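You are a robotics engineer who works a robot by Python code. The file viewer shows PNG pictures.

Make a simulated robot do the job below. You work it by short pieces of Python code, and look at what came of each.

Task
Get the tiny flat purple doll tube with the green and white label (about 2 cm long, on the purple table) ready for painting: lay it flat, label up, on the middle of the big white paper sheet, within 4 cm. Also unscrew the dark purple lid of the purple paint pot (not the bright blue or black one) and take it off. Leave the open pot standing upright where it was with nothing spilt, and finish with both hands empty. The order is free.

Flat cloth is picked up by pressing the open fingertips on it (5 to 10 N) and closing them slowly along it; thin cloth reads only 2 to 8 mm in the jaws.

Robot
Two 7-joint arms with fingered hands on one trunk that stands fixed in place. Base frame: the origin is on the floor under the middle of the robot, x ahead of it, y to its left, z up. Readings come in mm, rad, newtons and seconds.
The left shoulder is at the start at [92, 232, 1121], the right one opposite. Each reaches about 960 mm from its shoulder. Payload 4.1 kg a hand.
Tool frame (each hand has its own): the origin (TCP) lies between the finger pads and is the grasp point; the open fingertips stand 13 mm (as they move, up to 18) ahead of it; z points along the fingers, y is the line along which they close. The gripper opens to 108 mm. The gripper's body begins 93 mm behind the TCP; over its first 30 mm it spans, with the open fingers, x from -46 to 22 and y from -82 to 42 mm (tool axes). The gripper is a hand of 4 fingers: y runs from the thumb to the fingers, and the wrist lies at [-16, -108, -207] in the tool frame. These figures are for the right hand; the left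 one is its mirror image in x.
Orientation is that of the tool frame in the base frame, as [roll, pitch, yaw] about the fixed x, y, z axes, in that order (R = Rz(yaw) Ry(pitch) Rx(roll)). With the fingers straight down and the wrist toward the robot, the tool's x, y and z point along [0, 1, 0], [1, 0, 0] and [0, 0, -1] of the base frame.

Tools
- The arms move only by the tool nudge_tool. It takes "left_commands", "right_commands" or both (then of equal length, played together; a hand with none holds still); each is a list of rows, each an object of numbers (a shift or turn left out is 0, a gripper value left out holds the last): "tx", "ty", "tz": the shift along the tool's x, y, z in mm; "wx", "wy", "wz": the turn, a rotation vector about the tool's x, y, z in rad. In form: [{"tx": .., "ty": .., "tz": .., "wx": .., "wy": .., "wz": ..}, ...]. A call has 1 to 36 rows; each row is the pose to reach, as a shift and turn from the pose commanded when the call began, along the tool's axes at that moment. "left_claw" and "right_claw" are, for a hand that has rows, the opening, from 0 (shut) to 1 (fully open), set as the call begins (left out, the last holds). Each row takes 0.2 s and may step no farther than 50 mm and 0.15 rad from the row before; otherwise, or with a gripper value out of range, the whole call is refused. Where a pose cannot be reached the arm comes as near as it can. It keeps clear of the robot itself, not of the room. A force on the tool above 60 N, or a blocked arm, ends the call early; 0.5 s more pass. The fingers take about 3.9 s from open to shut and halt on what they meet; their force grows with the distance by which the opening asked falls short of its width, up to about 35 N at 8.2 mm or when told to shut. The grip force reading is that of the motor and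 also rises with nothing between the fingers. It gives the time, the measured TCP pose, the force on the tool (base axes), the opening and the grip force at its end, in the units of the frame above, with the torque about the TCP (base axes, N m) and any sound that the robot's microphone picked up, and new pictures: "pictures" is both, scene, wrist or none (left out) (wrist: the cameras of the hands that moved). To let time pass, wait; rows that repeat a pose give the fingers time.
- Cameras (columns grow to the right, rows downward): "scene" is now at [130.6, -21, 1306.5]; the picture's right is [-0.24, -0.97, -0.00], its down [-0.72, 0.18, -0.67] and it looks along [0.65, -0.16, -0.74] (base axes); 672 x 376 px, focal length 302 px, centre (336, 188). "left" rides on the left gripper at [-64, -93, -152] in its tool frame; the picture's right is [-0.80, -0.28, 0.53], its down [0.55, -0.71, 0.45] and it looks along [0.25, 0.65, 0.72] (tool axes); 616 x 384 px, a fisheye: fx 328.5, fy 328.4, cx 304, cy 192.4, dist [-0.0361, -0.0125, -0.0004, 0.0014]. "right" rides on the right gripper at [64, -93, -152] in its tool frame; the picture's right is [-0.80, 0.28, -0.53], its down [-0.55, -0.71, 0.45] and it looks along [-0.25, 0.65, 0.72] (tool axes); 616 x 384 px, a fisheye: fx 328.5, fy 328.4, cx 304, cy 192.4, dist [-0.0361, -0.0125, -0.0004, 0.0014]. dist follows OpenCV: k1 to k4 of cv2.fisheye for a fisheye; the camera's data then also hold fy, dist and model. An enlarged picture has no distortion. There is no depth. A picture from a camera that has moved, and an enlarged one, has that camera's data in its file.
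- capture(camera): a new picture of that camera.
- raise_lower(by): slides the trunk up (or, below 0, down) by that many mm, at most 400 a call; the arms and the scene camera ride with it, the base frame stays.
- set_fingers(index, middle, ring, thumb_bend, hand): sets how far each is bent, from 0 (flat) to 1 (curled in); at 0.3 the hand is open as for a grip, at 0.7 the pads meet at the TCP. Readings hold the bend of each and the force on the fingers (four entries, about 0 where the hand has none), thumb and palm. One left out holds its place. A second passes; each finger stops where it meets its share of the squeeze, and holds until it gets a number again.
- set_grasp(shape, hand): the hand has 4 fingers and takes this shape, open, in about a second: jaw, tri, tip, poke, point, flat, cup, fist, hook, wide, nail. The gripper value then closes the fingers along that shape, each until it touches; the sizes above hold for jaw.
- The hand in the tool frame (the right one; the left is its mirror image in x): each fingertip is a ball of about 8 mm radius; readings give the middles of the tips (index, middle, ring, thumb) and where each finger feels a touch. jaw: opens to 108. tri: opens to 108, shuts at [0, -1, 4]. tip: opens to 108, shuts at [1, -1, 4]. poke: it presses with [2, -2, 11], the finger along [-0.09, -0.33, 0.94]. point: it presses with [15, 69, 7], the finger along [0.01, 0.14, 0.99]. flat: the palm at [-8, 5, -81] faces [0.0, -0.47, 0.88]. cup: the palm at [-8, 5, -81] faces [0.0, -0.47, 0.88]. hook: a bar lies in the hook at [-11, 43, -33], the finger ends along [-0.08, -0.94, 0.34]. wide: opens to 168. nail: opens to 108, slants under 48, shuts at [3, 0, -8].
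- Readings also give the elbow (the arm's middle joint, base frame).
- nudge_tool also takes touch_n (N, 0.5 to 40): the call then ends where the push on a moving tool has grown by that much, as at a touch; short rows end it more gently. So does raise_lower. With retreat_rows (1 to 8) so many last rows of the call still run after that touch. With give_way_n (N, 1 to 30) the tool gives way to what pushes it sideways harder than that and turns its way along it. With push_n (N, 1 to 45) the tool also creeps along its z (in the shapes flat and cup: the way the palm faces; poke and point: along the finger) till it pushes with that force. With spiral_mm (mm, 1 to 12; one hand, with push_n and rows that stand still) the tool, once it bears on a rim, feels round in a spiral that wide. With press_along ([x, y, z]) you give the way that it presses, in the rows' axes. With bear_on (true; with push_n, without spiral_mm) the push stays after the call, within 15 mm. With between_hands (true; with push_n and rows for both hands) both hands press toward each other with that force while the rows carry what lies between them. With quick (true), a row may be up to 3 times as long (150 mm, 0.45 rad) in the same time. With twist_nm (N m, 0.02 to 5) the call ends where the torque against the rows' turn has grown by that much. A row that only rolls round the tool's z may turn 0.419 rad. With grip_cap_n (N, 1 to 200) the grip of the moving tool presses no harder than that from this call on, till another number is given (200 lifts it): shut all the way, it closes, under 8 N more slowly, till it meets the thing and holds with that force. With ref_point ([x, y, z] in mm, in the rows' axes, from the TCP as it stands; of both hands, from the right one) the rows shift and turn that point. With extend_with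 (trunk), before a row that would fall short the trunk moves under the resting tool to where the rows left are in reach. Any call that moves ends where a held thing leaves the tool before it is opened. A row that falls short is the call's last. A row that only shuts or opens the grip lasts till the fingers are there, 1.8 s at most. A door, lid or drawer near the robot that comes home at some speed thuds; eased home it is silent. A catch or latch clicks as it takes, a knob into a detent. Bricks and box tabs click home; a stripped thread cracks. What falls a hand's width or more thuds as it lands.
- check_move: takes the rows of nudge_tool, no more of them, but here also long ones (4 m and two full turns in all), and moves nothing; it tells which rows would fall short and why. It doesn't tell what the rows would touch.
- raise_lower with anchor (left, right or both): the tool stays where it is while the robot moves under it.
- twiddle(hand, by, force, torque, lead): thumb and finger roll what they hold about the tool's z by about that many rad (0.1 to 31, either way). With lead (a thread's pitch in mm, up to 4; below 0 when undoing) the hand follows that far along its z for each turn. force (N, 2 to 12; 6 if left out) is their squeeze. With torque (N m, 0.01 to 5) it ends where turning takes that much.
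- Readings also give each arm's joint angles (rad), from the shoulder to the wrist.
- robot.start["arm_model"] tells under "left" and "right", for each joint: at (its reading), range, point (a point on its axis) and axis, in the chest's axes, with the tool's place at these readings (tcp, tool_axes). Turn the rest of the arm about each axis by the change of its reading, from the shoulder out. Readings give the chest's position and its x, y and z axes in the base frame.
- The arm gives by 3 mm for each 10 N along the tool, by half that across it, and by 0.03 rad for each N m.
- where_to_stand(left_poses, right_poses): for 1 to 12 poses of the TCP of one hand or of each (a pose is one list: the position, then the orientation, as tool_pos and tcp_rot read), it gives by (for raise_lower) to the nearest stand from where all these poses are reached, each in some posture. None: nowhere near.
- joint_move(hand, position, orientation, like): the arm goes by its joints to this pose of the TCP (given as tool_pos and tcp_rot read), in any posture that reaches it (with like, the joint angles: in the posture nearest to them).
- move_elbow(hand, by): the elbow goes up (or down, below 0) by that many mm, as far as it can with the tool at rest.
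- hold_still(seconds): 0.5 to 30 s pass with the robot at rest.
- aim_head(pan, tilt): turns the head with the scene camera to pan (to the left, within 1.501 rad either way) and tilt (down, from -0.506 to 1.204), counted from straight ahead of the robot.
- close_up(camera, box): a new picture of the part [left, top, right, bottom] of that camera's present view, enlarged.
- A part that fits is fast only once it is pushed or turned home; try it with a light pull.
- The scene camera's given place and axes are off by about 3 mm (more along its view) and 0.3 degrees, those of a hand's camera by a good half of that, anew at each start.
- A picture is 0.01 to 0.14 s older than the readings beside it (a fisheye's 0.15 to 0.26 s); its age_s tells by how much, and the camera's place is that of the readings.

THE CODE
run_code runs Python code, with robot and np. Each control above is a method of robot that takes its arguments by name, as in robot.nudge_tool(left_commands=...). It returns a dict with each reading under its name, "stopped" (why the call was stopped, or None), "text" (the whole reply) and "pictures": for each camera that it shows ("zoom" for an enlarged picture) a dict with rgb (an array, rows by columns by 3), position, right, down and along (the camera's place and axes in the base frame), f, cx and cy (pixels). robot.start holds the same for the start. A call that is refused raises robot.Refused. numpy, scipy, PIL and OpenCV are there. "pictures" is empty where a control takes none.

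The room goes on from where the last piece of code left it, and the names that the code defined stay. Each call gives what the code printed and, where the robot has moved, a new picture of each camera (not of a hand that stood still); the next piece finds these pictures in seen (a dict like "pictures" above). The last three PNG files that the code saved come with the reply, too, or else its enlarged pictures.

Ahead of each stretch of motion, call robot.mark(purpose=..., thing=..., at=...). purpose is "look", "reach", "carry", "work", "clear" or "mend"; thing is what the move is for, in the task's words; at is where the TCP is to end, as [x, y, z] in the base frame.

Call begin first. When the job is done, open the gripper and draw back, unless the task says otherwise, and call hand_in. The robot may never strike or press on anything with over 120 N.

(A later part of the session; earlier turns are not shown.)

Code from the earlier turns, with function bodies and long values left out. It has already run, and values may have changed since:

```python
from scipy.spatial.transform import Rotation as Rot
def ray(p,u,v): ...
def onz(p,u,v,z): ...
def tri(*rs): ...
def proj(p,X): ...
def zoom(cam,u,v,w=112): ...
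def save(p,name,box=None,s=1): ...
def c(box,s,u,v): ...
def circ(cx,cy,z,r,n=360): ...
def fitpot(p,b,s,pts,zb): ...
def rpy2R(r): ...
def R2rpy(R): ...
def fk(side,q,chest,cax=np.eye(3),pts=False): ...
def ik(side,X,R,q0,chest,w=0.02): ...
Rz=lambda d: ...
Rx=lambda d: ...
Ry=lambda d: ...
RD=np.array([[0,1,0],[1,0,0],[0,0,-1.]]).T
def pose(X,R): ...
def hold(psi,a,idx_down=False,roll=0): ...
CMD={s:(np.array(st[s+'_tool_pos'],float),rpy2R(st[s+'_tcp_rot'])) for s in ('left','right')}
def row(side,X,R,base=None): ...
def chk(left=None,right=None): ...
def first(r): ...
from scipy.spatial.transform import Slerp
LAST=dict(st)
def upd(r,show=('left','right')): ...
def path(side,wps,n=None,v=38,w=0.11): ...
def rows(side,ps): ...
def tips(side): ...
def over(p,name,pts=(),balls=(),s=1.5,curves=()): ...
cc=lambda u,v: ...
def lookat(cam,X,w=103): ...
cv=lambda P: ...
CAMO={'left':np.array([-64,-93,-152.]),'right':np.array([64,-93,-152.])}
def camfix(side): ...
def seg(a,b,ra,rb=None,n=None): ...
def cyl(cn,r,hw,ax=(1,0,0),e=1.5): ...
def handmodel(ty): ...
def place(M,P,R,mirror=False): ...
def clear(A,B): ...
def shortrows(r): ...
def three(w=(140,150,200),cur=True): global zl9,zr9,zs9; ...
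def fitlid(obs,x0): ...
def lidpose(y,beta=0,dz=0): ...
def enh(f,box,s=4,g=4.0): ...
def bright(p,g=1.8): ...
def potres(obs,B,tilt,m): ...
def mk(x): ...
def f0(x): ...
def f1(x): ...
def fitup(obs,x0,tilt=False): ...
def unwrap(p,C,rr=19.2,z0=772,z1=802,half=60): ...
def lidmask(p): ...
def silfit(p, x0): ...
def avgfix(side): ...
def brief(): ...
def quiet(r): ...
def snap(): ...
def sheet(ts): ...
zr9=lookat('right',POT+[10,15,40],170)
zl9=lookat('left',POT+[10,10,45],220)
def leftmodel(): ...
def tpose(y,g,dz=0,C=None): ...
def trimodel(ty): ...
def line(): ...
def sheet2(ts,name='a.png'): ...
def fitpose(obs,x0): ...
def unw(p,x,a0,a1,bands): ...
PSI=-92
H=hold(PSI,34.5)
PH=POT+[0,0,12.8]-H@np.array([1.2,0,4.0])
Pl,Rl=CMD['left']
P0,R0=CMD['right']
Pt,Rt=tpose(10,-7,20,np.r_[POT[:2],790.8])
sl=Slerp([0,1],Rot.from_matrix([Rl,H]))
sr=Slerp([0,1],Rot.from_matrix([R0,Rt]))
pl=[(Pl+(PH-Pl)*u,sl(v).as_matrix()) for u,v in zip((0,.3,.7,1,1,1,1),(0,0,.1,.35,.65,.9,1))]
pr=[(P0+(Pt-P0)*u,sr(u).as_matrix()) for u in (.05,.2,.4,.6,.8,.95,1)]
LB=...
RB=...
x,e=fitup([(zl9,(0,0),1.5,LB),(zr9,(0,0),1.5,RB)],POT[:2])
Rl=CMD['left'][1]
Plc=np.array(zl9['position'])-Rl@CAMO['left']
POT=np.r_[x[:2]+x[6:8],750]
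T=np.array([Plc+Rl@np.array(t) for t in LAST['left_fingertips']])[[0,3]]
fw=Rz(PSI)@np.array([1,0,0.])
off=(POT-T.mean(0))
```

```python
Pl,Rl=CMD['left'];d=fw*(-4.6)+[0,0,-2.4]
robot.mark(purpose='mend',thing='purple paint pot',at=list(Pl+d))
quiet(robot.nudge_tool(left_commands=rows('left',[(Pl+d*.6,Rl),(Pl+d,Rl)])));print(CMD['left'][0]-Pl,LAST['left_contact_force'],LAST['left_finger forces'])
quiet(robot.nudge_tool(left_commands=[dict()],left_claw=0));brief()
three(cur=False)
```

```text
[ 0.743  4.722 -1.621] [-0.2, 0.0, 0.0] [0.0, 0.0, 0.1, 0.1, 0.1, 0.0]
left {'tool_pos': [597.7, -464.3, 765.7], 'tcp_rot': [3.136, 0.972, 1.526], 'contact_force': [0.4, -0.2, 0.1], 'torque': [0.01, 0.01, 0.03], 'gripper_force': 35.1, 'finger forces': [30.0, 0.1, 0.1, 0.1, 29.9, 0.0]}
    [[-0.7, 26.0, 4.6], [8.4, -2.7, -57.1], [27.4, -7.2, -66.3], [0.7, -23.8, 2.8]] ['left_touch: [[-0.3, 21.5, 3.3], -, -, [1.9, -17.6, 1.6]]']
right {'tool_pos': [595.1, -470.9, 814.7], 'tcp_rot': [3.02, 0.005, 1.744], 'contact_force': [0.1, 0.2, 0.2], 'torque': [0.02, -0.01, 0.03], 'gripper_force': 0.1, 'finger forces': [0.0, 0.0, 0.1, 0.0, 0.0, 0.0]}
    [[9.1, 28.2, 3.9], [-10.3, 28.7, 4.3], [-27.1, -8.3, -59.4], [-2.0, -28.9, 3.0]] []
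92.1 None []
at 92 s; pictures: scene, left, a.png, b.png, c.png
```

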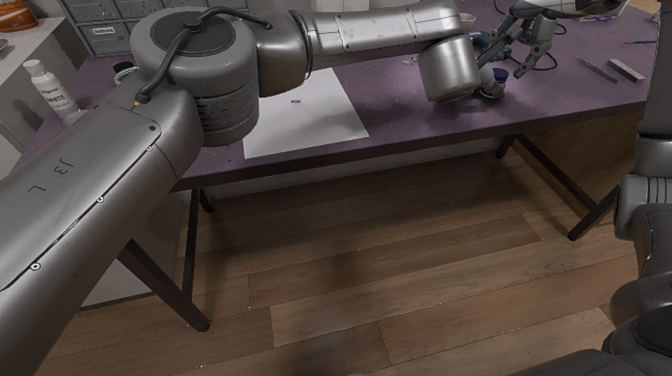

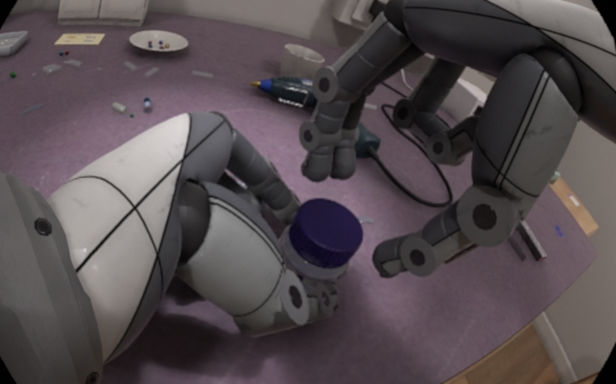

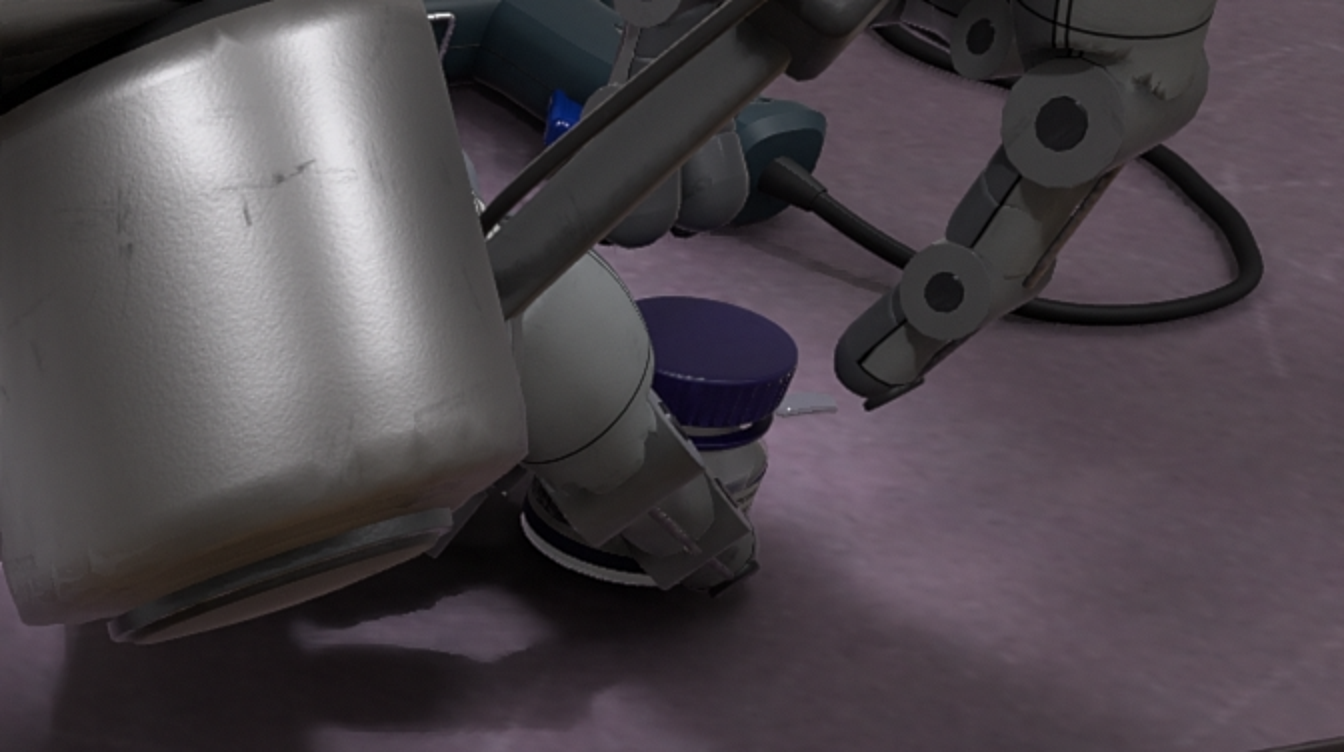

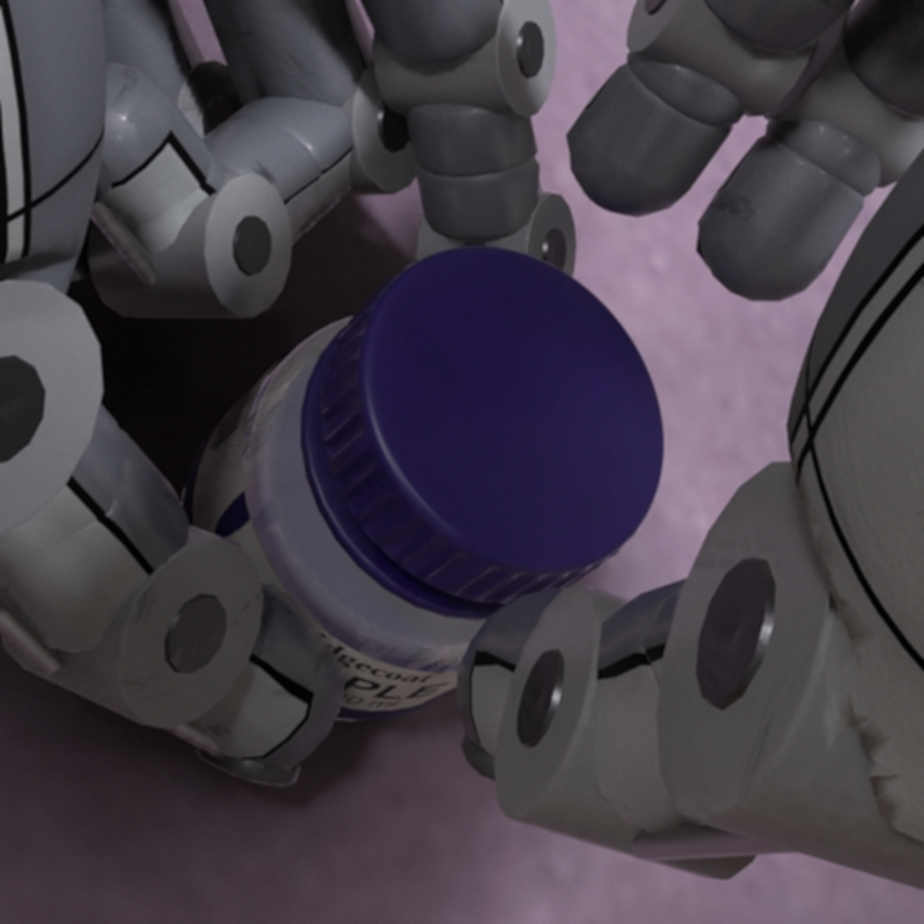

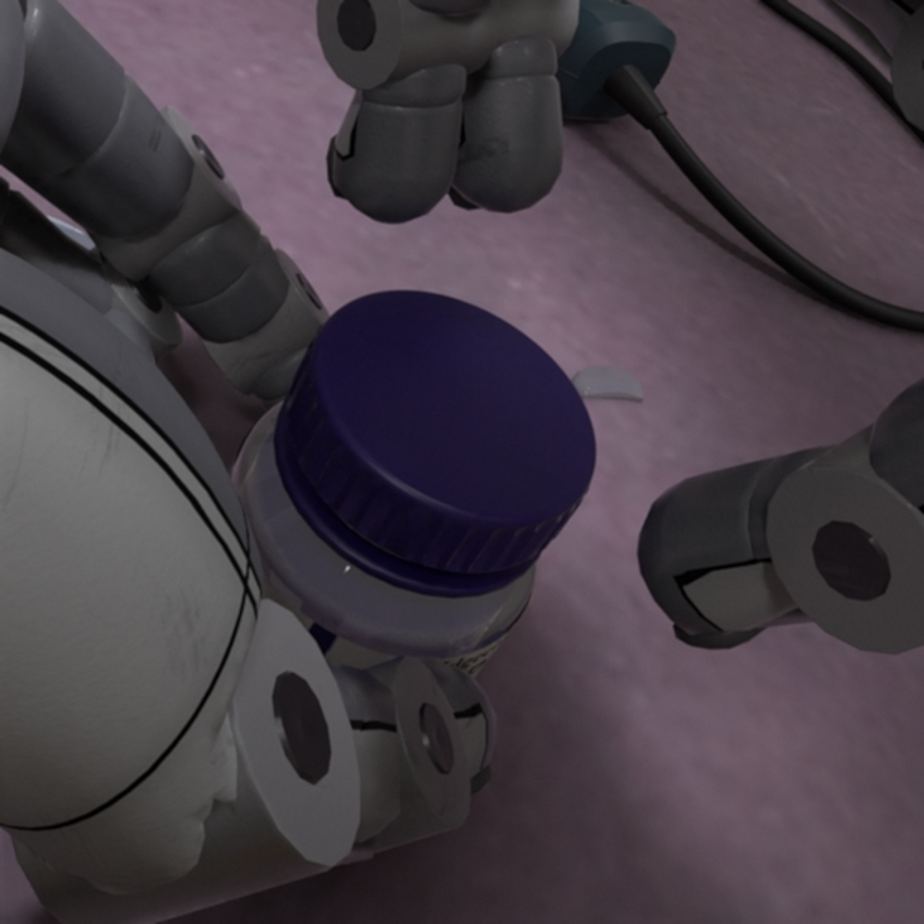

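```python
oR=[(482,247),(570,275),(635,347),(664,440),(645,520),(580,566),(500,566),(425,520),(380,448),(364,370),(390,285)]
oL=[(402,289),(488,311),(563,376),(595,450),(566,506),(490,525),(420,503),(348,443),(313,367),(340,310)]
xl,e=fitlid([(zr9,oR),(zl9,oL)],[595,-467,795,18]);print(xl,e)
Ti=tri(ray(zl9,*cc(395,165)),ray(zr9,*cc(636,148)))[0];Tm=tri(ray(zl9,*cc(507,157)),ray(zr9,*cc(766,236)))[0];Tt=tri(ray(zl9,*cc(718,556)),ray(zr9,*cc(548,670)))[0]
Pq,Rq=CMD['right'];Tp=np.array([Pq+Rq@np.array(t) for t in LAST['right_fingertips']])[[0,1,3]]
bias=(np.array([Ti,Tm,Tt])-Tp).mean(0);print('bias',np.array([Ti,Tm,Tt])-Tp)
top=xl[:3]-bias;print('lid top (right frame)',top,Rq.T@(top-Pq))
Rt=Rz(12)@RD@Rx(-7)
tgt=top-[0,0,3.8]-Rt@np.array([-1.0,0.6,3.3]);print(tgt,tgt-Pq)
LM=place(leftmodel(),*CMD['left'])
print(clear(place(trimodel(28.5),tgt,Rt,True),LM)[:4])
```

```text
[ 599.032 -465.016  795.648   18.529] 0.21589894496682407
bias [[-0.34  -0.234 -0.258]
 [-1.282  0.85   0.176]
 [-1.674  1.648  2.231]]
lid top (right frame) [ 600.13  -465.771  794.932] [ 4.547  2.973 19.412]
[ 598.946 -465.     794.334] [  3.275   6.071 -19.528]
[(-1.9, 'index', 'index'), (6.8, 'middle', 'index'), (8.0, 'index', 'middle'), (9.0, 'thumb', 'thumb')]
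at 92 s; pictures: none, as the robot has not moved
```

```python
tgt=top-[0,0,3.6]-Rt@np.array([-0.7,1.8,3.3])
robot.mark(purpose='reach',thing='dark purple lid of the purple paint pot',at=list(tgt))
ps=[((Pq+tgt)/2*[1,1,0]+[0,0,tgt[2]+18],Rt)]+[(tgt+[0,0,h],Rt) for h in (15,10.5,6,2.5,0)]
quiet(robot.nudge_tool(right_commands=rows('right',ps),touch_n=4));brief();print(CMD['right'][0]-tgt)
if not LAST['stopped']:
    quiet(robot.nudge_tool(right_commands=[dict()],right_claw=0));brief()
three(cur=False)
```

```text
left {'tool_pos': [597.7, -464.3, 765.8], 'tcp_rot': [3.136, 0.972, 1.526], 'contact_force': [-0.1, -1.1, 1.0], 'torque': [0.0, 0.02, 0.0], 'gripper_force': 34.7, 'finger forces': [30.0, 0.0, 0.0, 0.0, 30.0, 0.0]}
    [[0.1, 27.2, 4.6], [9.0, -2.8, -64.2], [26.6, -5.2, -70.0], [0.9, -22.8, 1.1]] ['left_touch: [[0.0, 22.6, 4.1], -, -, [1.0, -16.8, 1.3]]']
right {'tool_pos': [599.4, -465.0, 793.6], 'tcp_rot': [3.016, -0.002, 1.783], 'contact_force': [0.8, -0.6, 0.0], 'torque': [-0.01, -0.02, 0.0], 'gripper_force': 0.1, 'finger forces': [0.0, 0.0, 0.1, 0.0, 0.1, 0.0]}
    [[9.1, 28.2, 3.9], [-10.3, 28.7, 4.3], [-27.1, -8.3, -59.4], [-2.0, -28.9, 3.0]] []
93.8 None []
[ 2.122  0.317 -0.578]
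left {'tool_pos': [598.2, -463.8, 766.1], 'tcp_rot': [3.134, 0.97, 1.525], 'contact_force': [1.4, 1.2, 0.8], 'torque': [0.02, -0.06, -0.01], 'gripper_force': 35.1, 'finger forces': [30.0, 0.1, 0.0, 0.1, 28.7, 0.0]}
    [[-1.1, 26.8, 3.9], [9.0, -2.8, -64.2], [26.6, -5.2, -70.0], [0.8, -22.0, 2.1]] ['left_touch: [[-0.9, 22.7, 3.7], -, -, [1.2, -17.1, 1.9]]']
right {'tool_pos': [599.2, -465.4, 793.3], 'tcp_rot': [3.022, -0.005, 1.782], 'contact_force': [-1.8, -1.3, -0.2], 'torque': [-0.07, 0.09, 0.05], 'gripper_force': 35.1, 'finger forces': [14.7, 15.4, 0.0, 0.0, 32.2, 0.0]}
    [[10.6, 23.1, 4.9], [-11.0, 21.8, 3.6], [-26.3, -7.4, -65.7], [-0.3, -21.7, 3.2]] ['right_touch: [[7.9, 19.1, 3.8], [-9.3, 17.3, 2.9], -, [-1.2, -15.6, 2.7]]']
95.1 None []
at 95 s; pictures: scene, right, a.png, b.png, c.png
```

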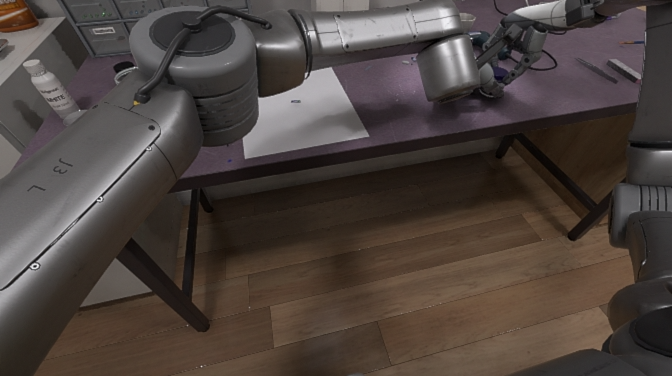

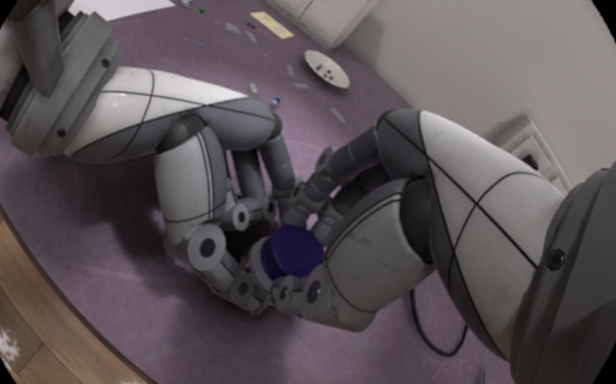

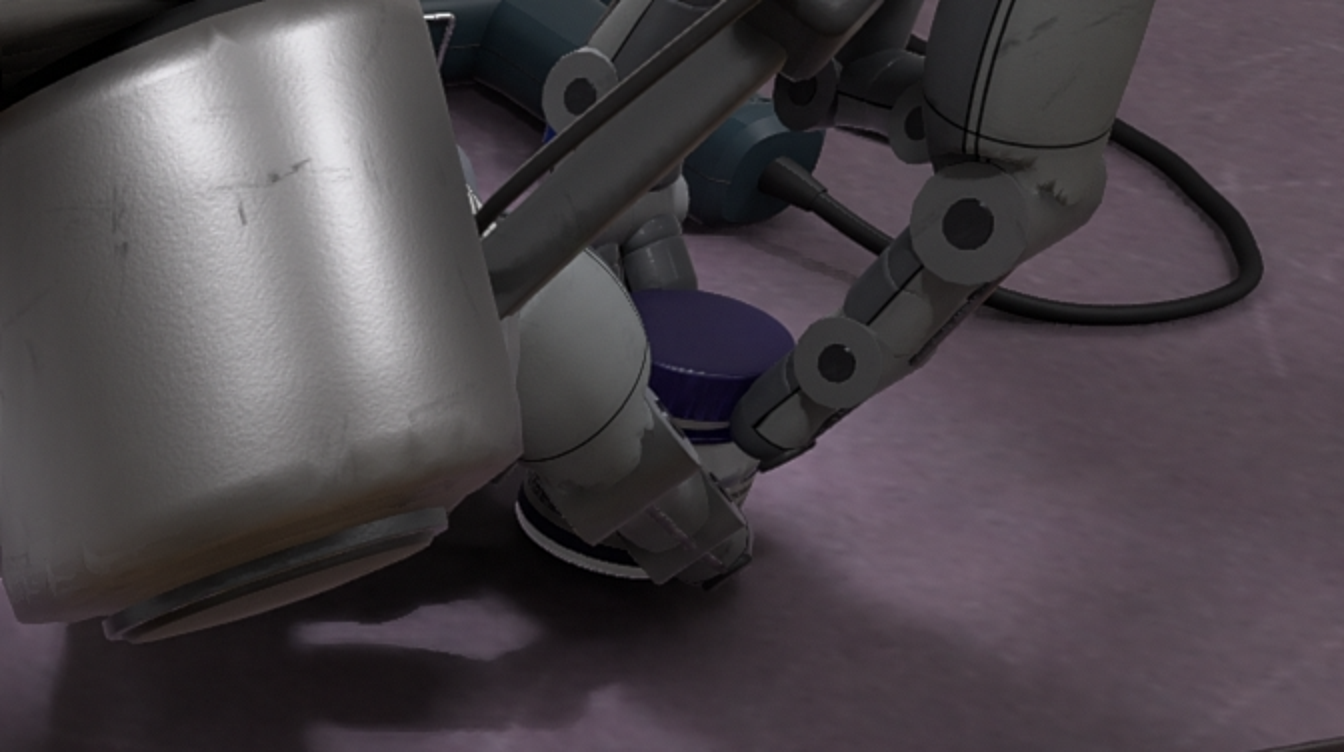

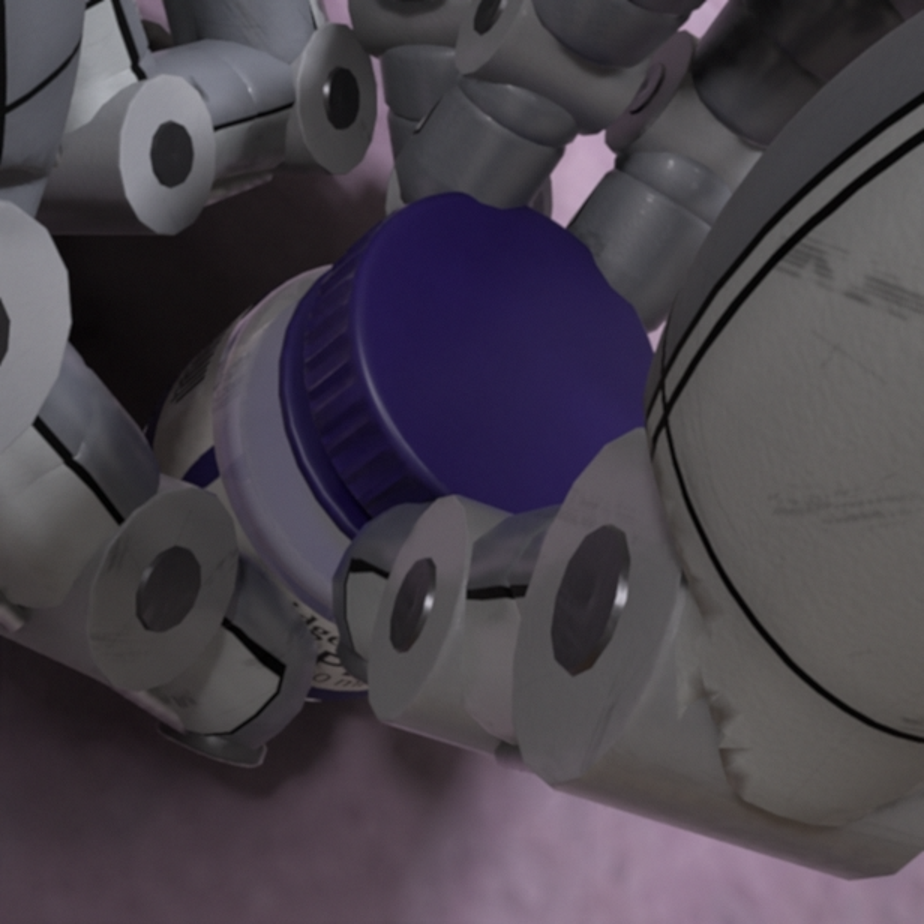

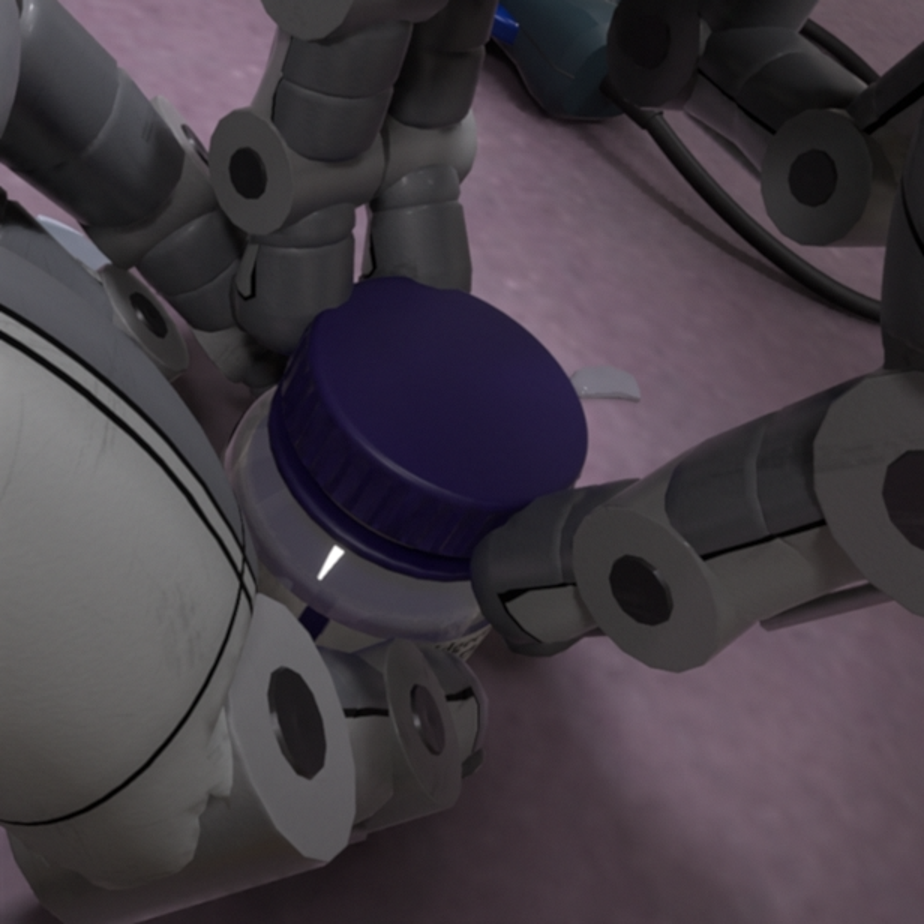

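```python
def turn(angs,dzs,ref=(-0.6,2.0,3.5),dxy=(0,0),**kw):
    R=CMD['right'][1];ax=R.T@np.array([0,0,1.]);n=len(angs);rs=[]
    for i,(a,dz) in enumerate(zip(angs,dzs)):
        t=R.T@np.array([dxy[0]*(i+1)/n,dxy[1]*(i+1)/n,dz]);w=ax*a
        rs.append(dict(zip(('tx','ty','tz','wx','wy','wz'),map(float,np.r_[t,w]))))
    quiet(robot.nudge_tool(right_commands=rs,ref_point=list(ref),**kw));line();snap()
TR=[];snap()
robot.mark(purpose='work',thing='dark purple lid of the purple paint pot',at=list(CMD['right'][0]))
turn([0.02,0.08,0.17,0.26],[-1.5,-3,-4.2,-4.6])
sheet2(TR)
```

```text
96.4 yaw 26.1 T [0.02, 0.12, -0.42] [0.05, -0.06, 0.39] F [-1.9, -0.2, 5.7] [2.6, 1.1, -0.3] ff [17.9, 20.1, 0.0, 0.1, 37.6, 0.0] [30.6, 0.1, 0.0, 0.0, 29.7, 0.0] 
     ['left_touch: [[0.0, 22.6, 4.1], -, -, [1.7, -17.7, 2.2]]', 'right_touch: [[5.9, 19.5, 2.6], [-9.2, 18.7, 3.1], -, [-0.9, -15.2, 2.1]]'] [ 598.879 -466.508  791.441] None []
at 96 s; pictures: scene, right, a.png
```

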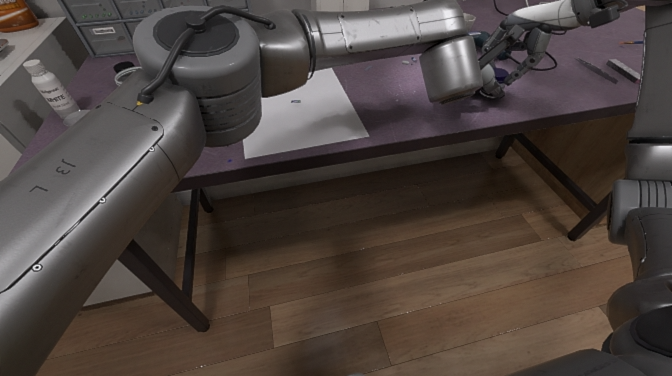

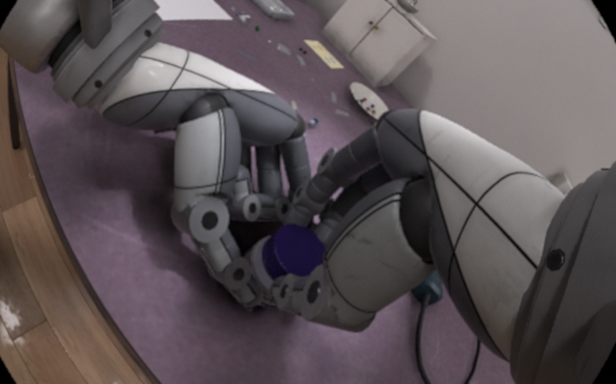

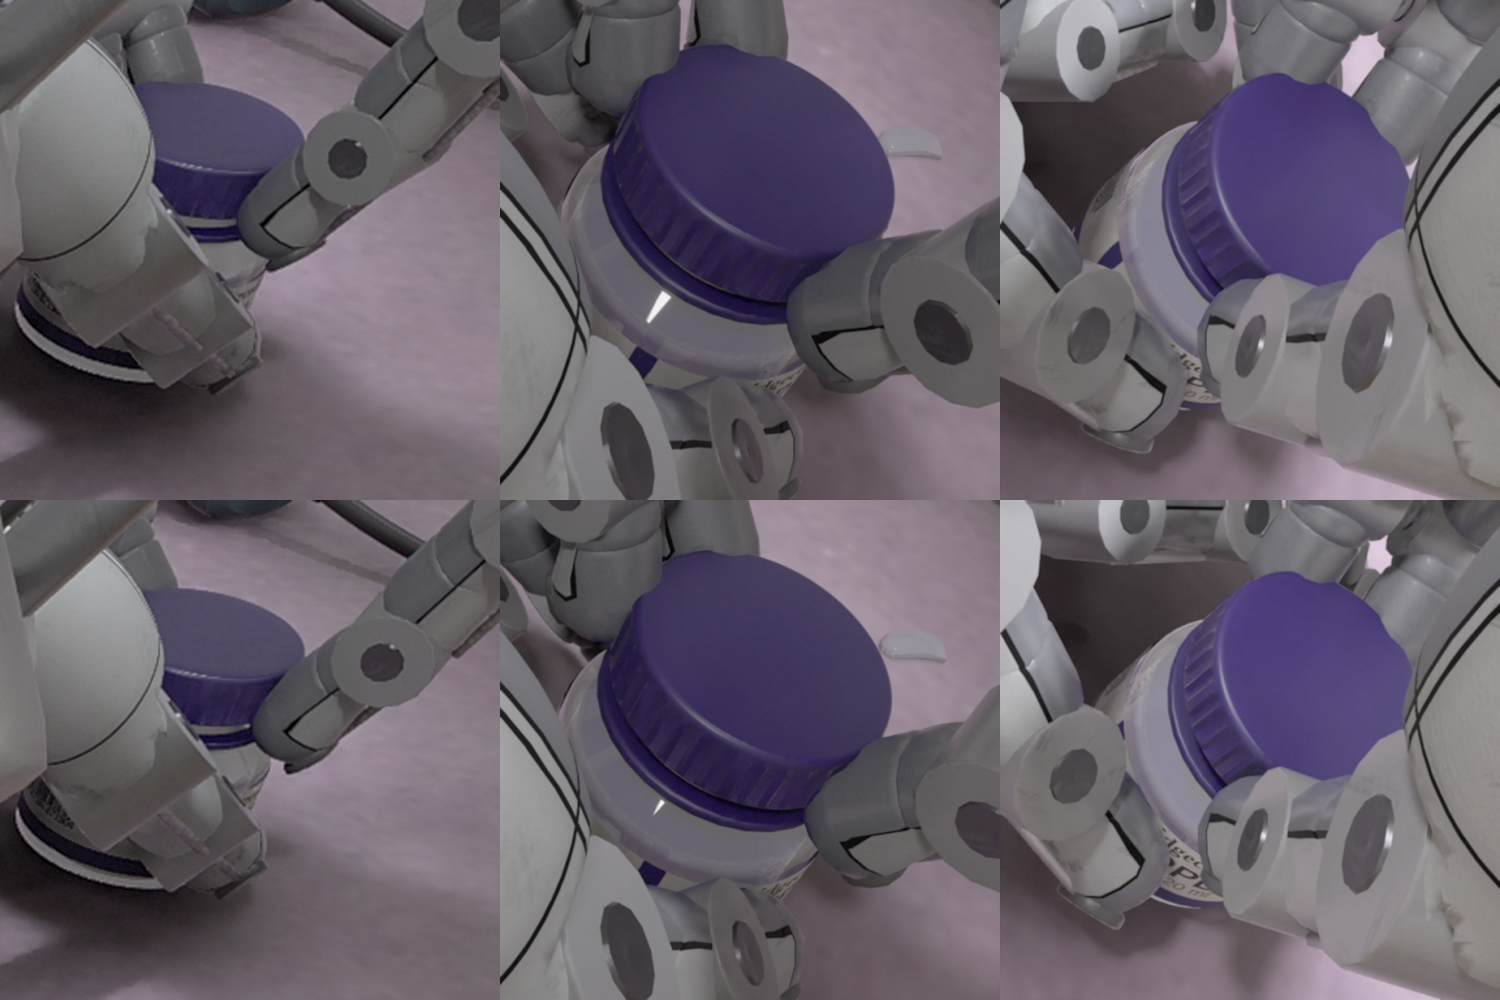

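```python
for i,dz in enumerate((-3,-1,0,0,0)):
    prevT=abs(LAST['right_torque'][2])
    turn([0.06,0.12],[dz*.6,dz])
    F=LAST['right_contact_force']
    if LAST['stopped'] or np.hypot(*F[:2])>10 or np.hypot(*LAST['right_torque'][:2])>0.4 or abs(LAST['right_torque'][2])<prevT+0.02: break
print(LAST['right_fingertips'],LAST['left_fingertips'])
sheet2(TR[-3:])
```

```text
97.3 yaw 33.2 T [-0.04, 0.12, -0.32] [-0.02, -0.04, 0.29] F [-2.5, 3.7, 10.2] [3.1, -4.2, -0.2] ff [18.6, 19.7, 0.0, 0.1, 37.7, 0.0] [27.1, 0.1, 0.0, 0.0, 27.6, 0.0] 
     ['left_touch: [[-0.3, 22.6, 2.3], -, -, [1.7, -16.8, 0.9]]', 'right_touch: [[5.9, 20.5, 3.2], [-8.9, 19.1, 3.5], -, [-0.9, -15.9, 2.7]]'] [ 597.76  -465.273  790.932] None []
[[7.1, 24.4, 4.1], [-11.7, 22.4, 5.1], [-27.1, -4.4, -70.6], [-1.0, -19.8, 1.2]] [[-0.2, 27.1, 2.8], [9.0, -2.8, -64.2], [26.6, -5.2, -70.0], [-0.1, -21.8, 1.0]]
at 97 s; pictures: scene, right, a.png
```

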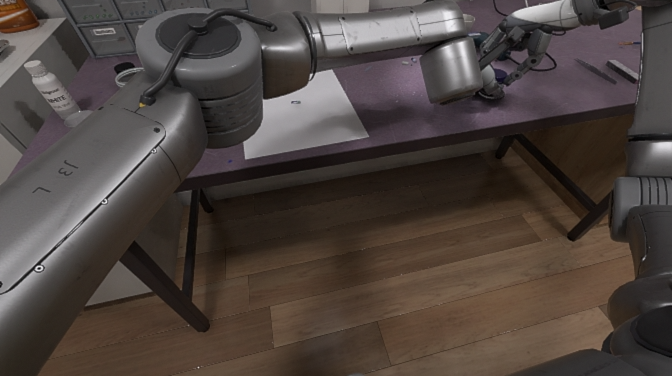

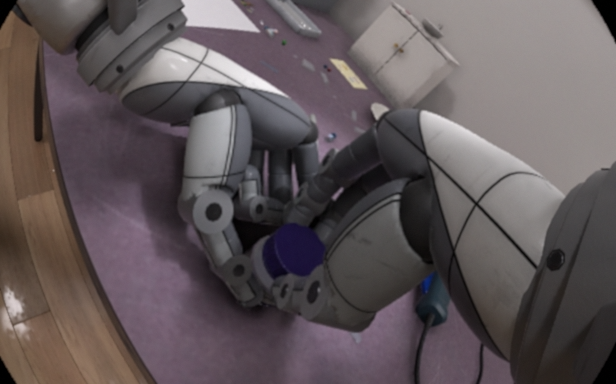

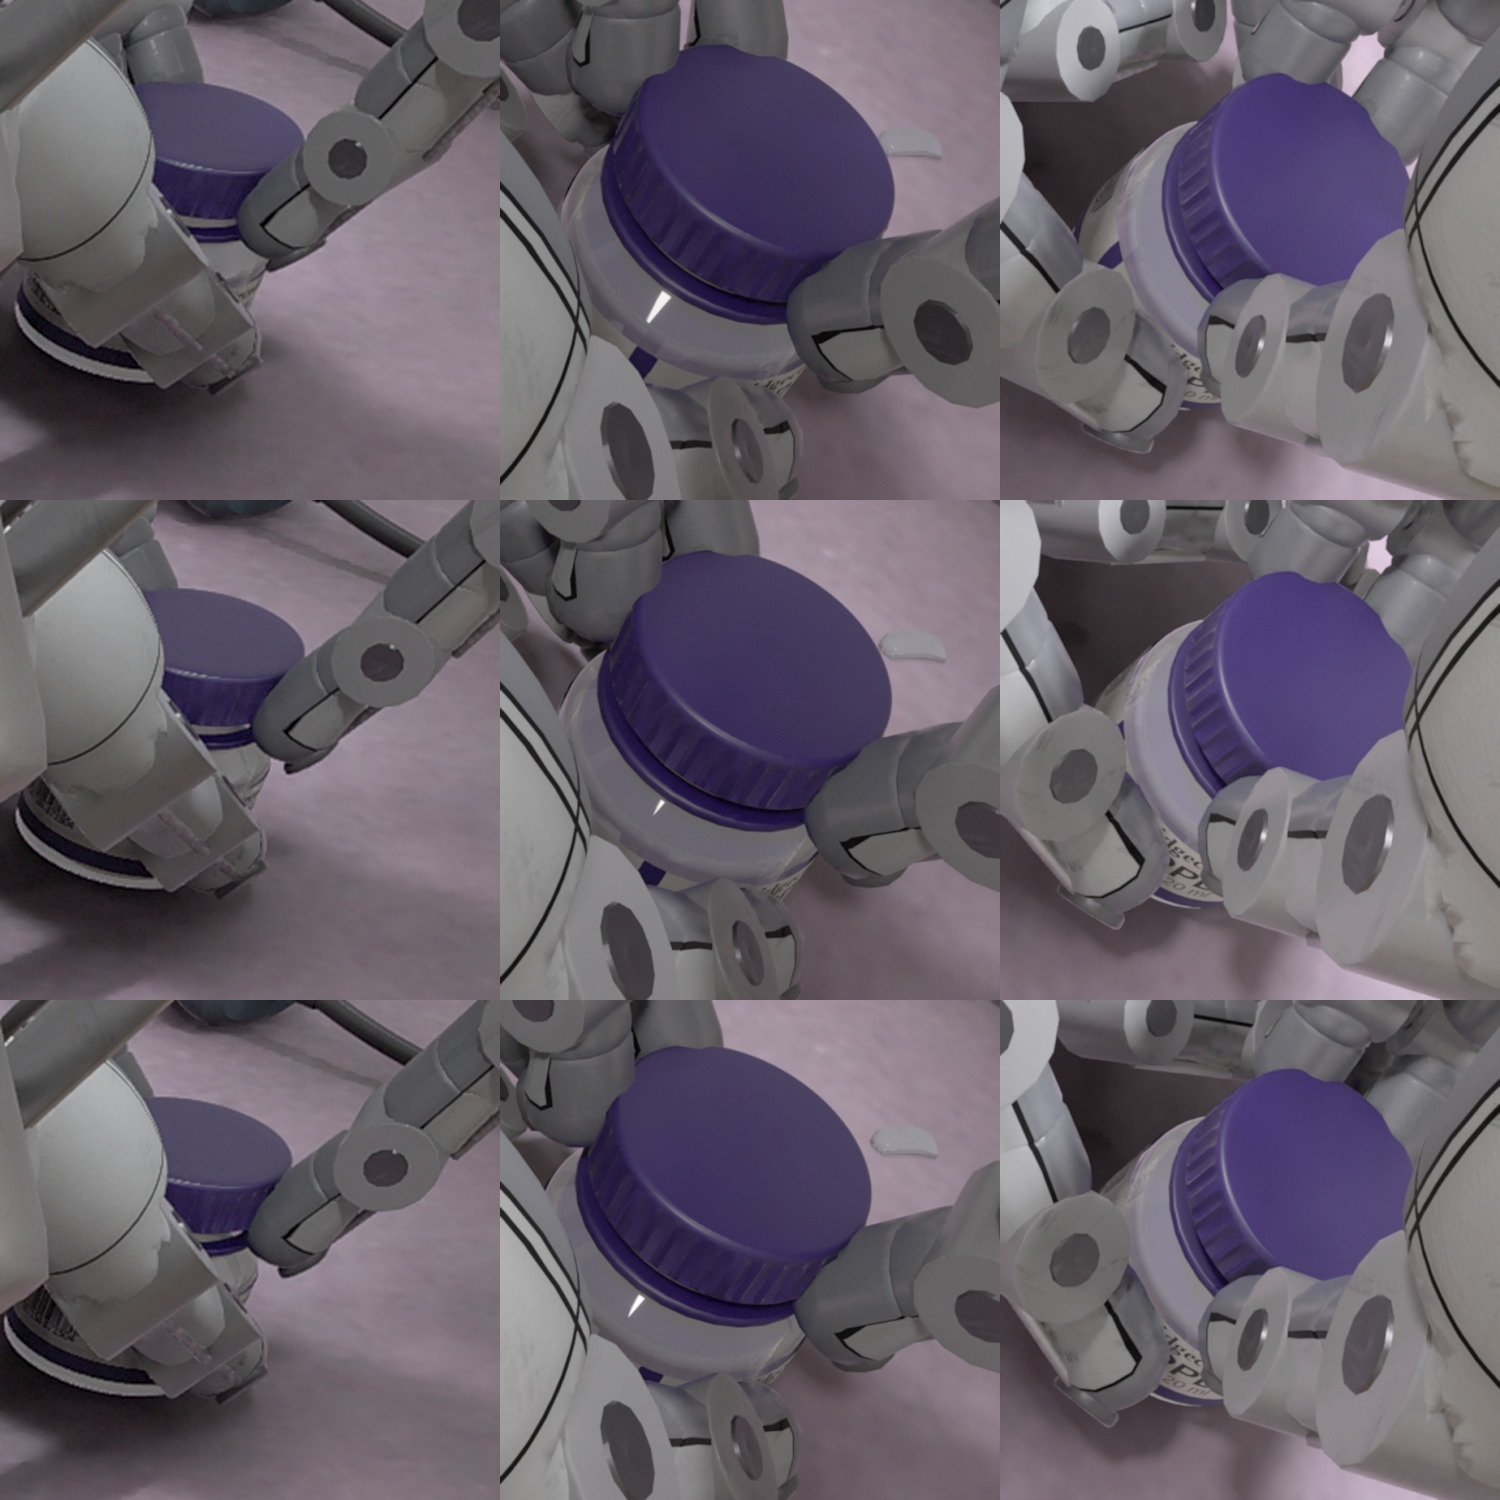

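```python
turn([0.42,0.42],[0.5,0.5],ref=(-1.2,2.6,3.5),dxy=(0.5,-2.5),quick=True)
print(LAST['right_fingertips'],LAST['left_fingertips'],LAST['left_gripper_force'],LAST['right_gripper_force'])
print(LAST['text'].split('\n')[-1])
sheet2(TR[-2:])
```

```text
98.2 yaw 57.4 T [0.14, -0.01, -0.12] [-0.05, -0.06, 0.14] F [7.4, 1.5, 9.3] [-5.5, -1.1, -0.2] ff [19.7, 15.4, 0.0, 0.0, 25.4, 0.1] [25.7, 0.0, 0.0, 0.1, 30.0, 0.1] 
     ['left_touch: [[0.0, 20.7, 1.9], -, -, [2.7, -18.6, -0.6]]', 'right_touch: [[7.7, 22.9, 3.2], [-4.6, 14.7, 1.5], -, [2.2, -12.6, 2.0]]'] [ 600.738 -469.125  790.219] None []
[[7.2, 26.0, 3.6], [-7.9, 18.3, 1.8], [-27.1, -4.4, -70.6], [-1.1, -17.9, 1.6]] [[-1.0, 25.3, 3.0], [9.0, -2.8, -64.2], [26.6, -5.2, -70.0], [1.1, -22.3, 2.5]] 34.9 35.2
head pan, tilt: [-0.246, 0.836]
at 98 s; pictures: scene, right, left, a.png
```

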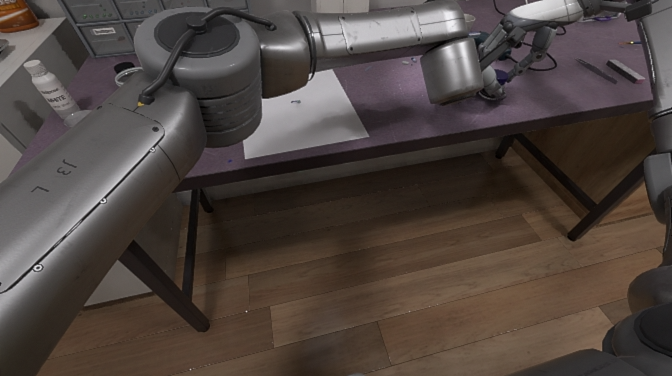

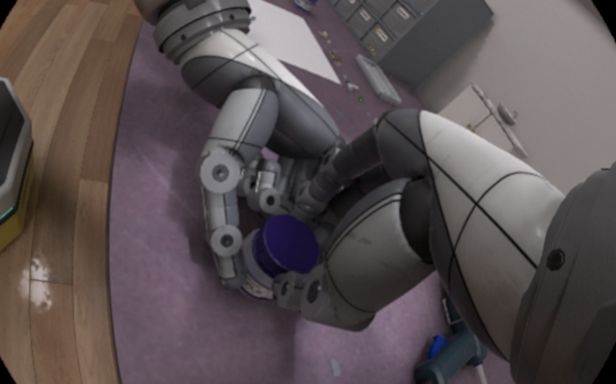

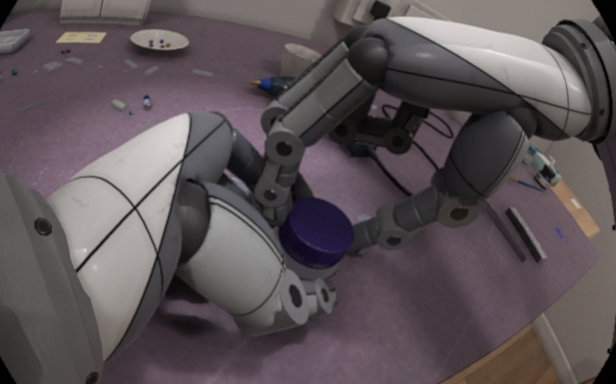

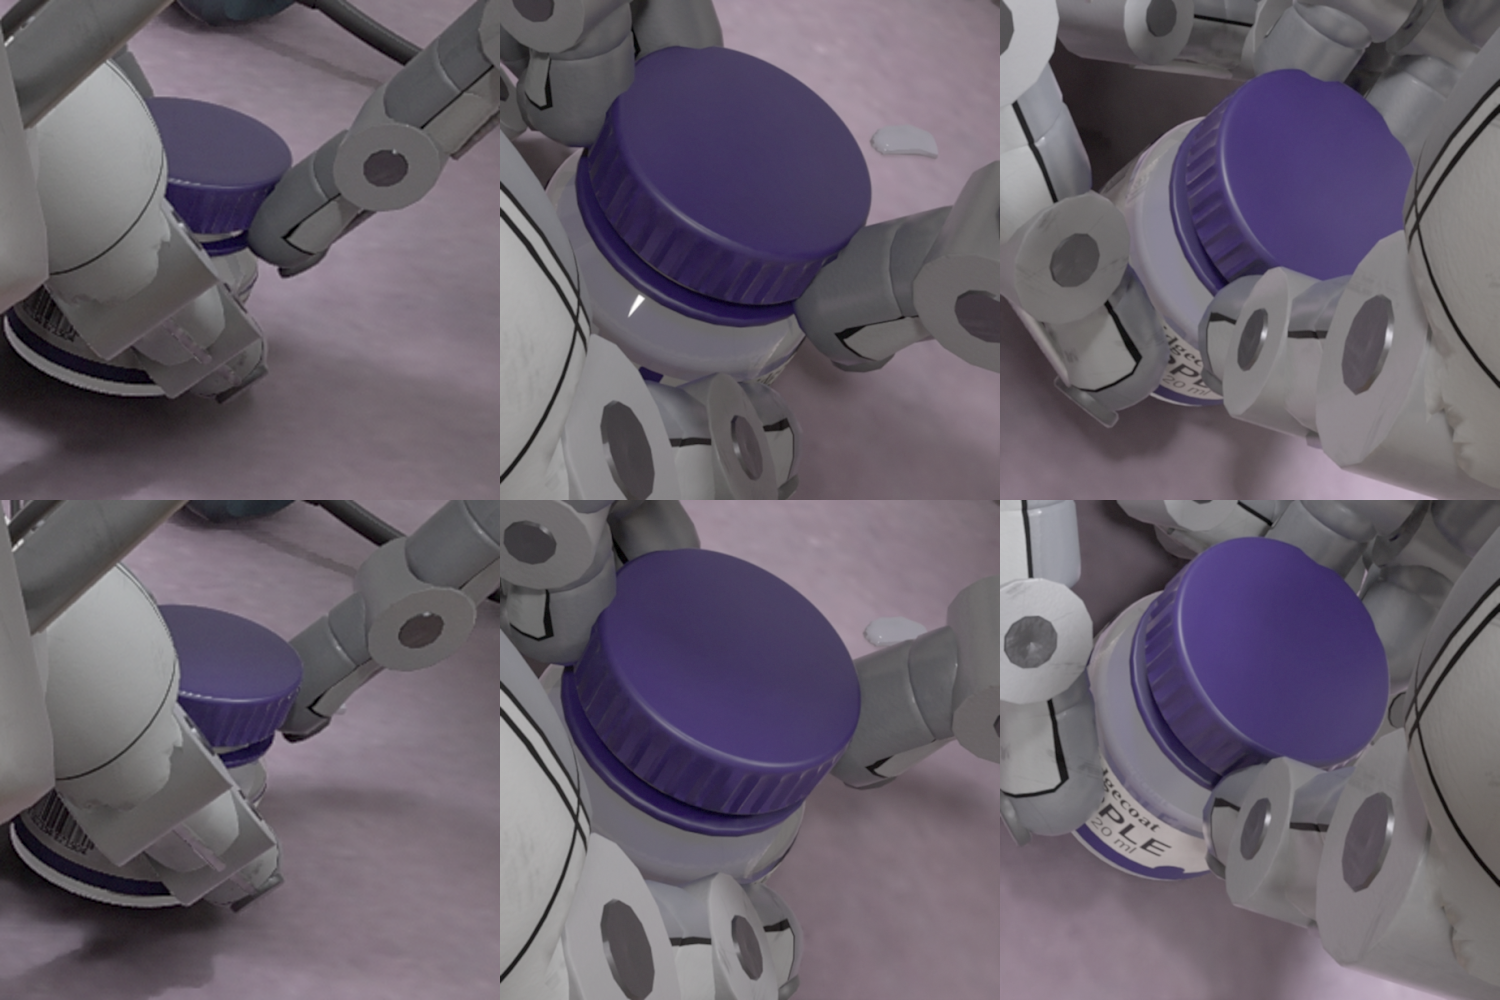

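```python
three()
print(LAST['text'] if 'text' in LAST else LAST.keys())
import inspect
```

```text
t: 98.2
left_tool_pos: [593.8, -467.1, 765.4]
left_tcp_rot: [3.134, 0.971, 1.531]
left_contact_force: [-5.5, -1.1, -0.2]
left_torque: [-0.05, -0.06, 0.14]
left_width: 33.6
left_gripper_force: 34.9
left_shape: tip
left_bend: [0.58, 1.0, 1.0, 0.57]
left_finger forces: [25.7, 0.0, 0.0, 0.1, 30.0, 0.1]
left_fingertips: [[-1.0, 25.3, 3.0], [9.0, -2.8, -64.2], [26.6, -5.2, -70.0], [1.1, -22.3, 2.5]]
left_touch: [[0.0, 20.7, 1.9], -, -, [2.7, -18.6, -0.6]]
left_joint angles: [1.822, -0.091, -1.396, 0.89, -2.175, 0.574, -1.023]
left_elbow: [421.8, 37.3, 936.1]
right_tool_pos: [599.8, -469.5, 790.7]
right_tcp_rot: [3.006, -0.002, 2.573]
right_contact_force: [7.4, 1.5, 9.3]
right_torque: [0.14, -0.01, -0.12]
right_width: 26.5
right_gripper_force: 35.2
right_shape: tri
right_bend: [0.57, 0.64, 1.0, 0.6]
right_finger forces: [19.7, 15.4, 0.0, 0.0, 25.4, 0.1]
right_fingertips: [[7.2, 26.0, 3.6], [-7.9, 18.3, 1.8], [-27.1, -4.4, -70.6], [-1.1, -17.9, 1.6]]
right_touch: [[7.7, 22.9, 3.2], [-4.6, 14.7, 1.5], -, [2.2, -12.6, 2.0]]
right_joint angles: [0.677, 1.105, 0.113, 1.218, -1.501, 1.737, 2.206]
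right_elbow: [274.3, -558.5, 790.2]
right joints allow a turn about the tool's z of: [0.698, -5.236]
trunk travel left (down, up): [-386.0, 554.0]
chest position: [4.0, -2.7, 878.7]
chest axes: [[1.0, 0.0, -0.0038], [0.0, 1.0, 0.003], [0.0038, -0.003, 1.0]]
head pan, tilt: [-0.246, 0.836]
at 98 s; pictures: a.png, b.png, c.png
```

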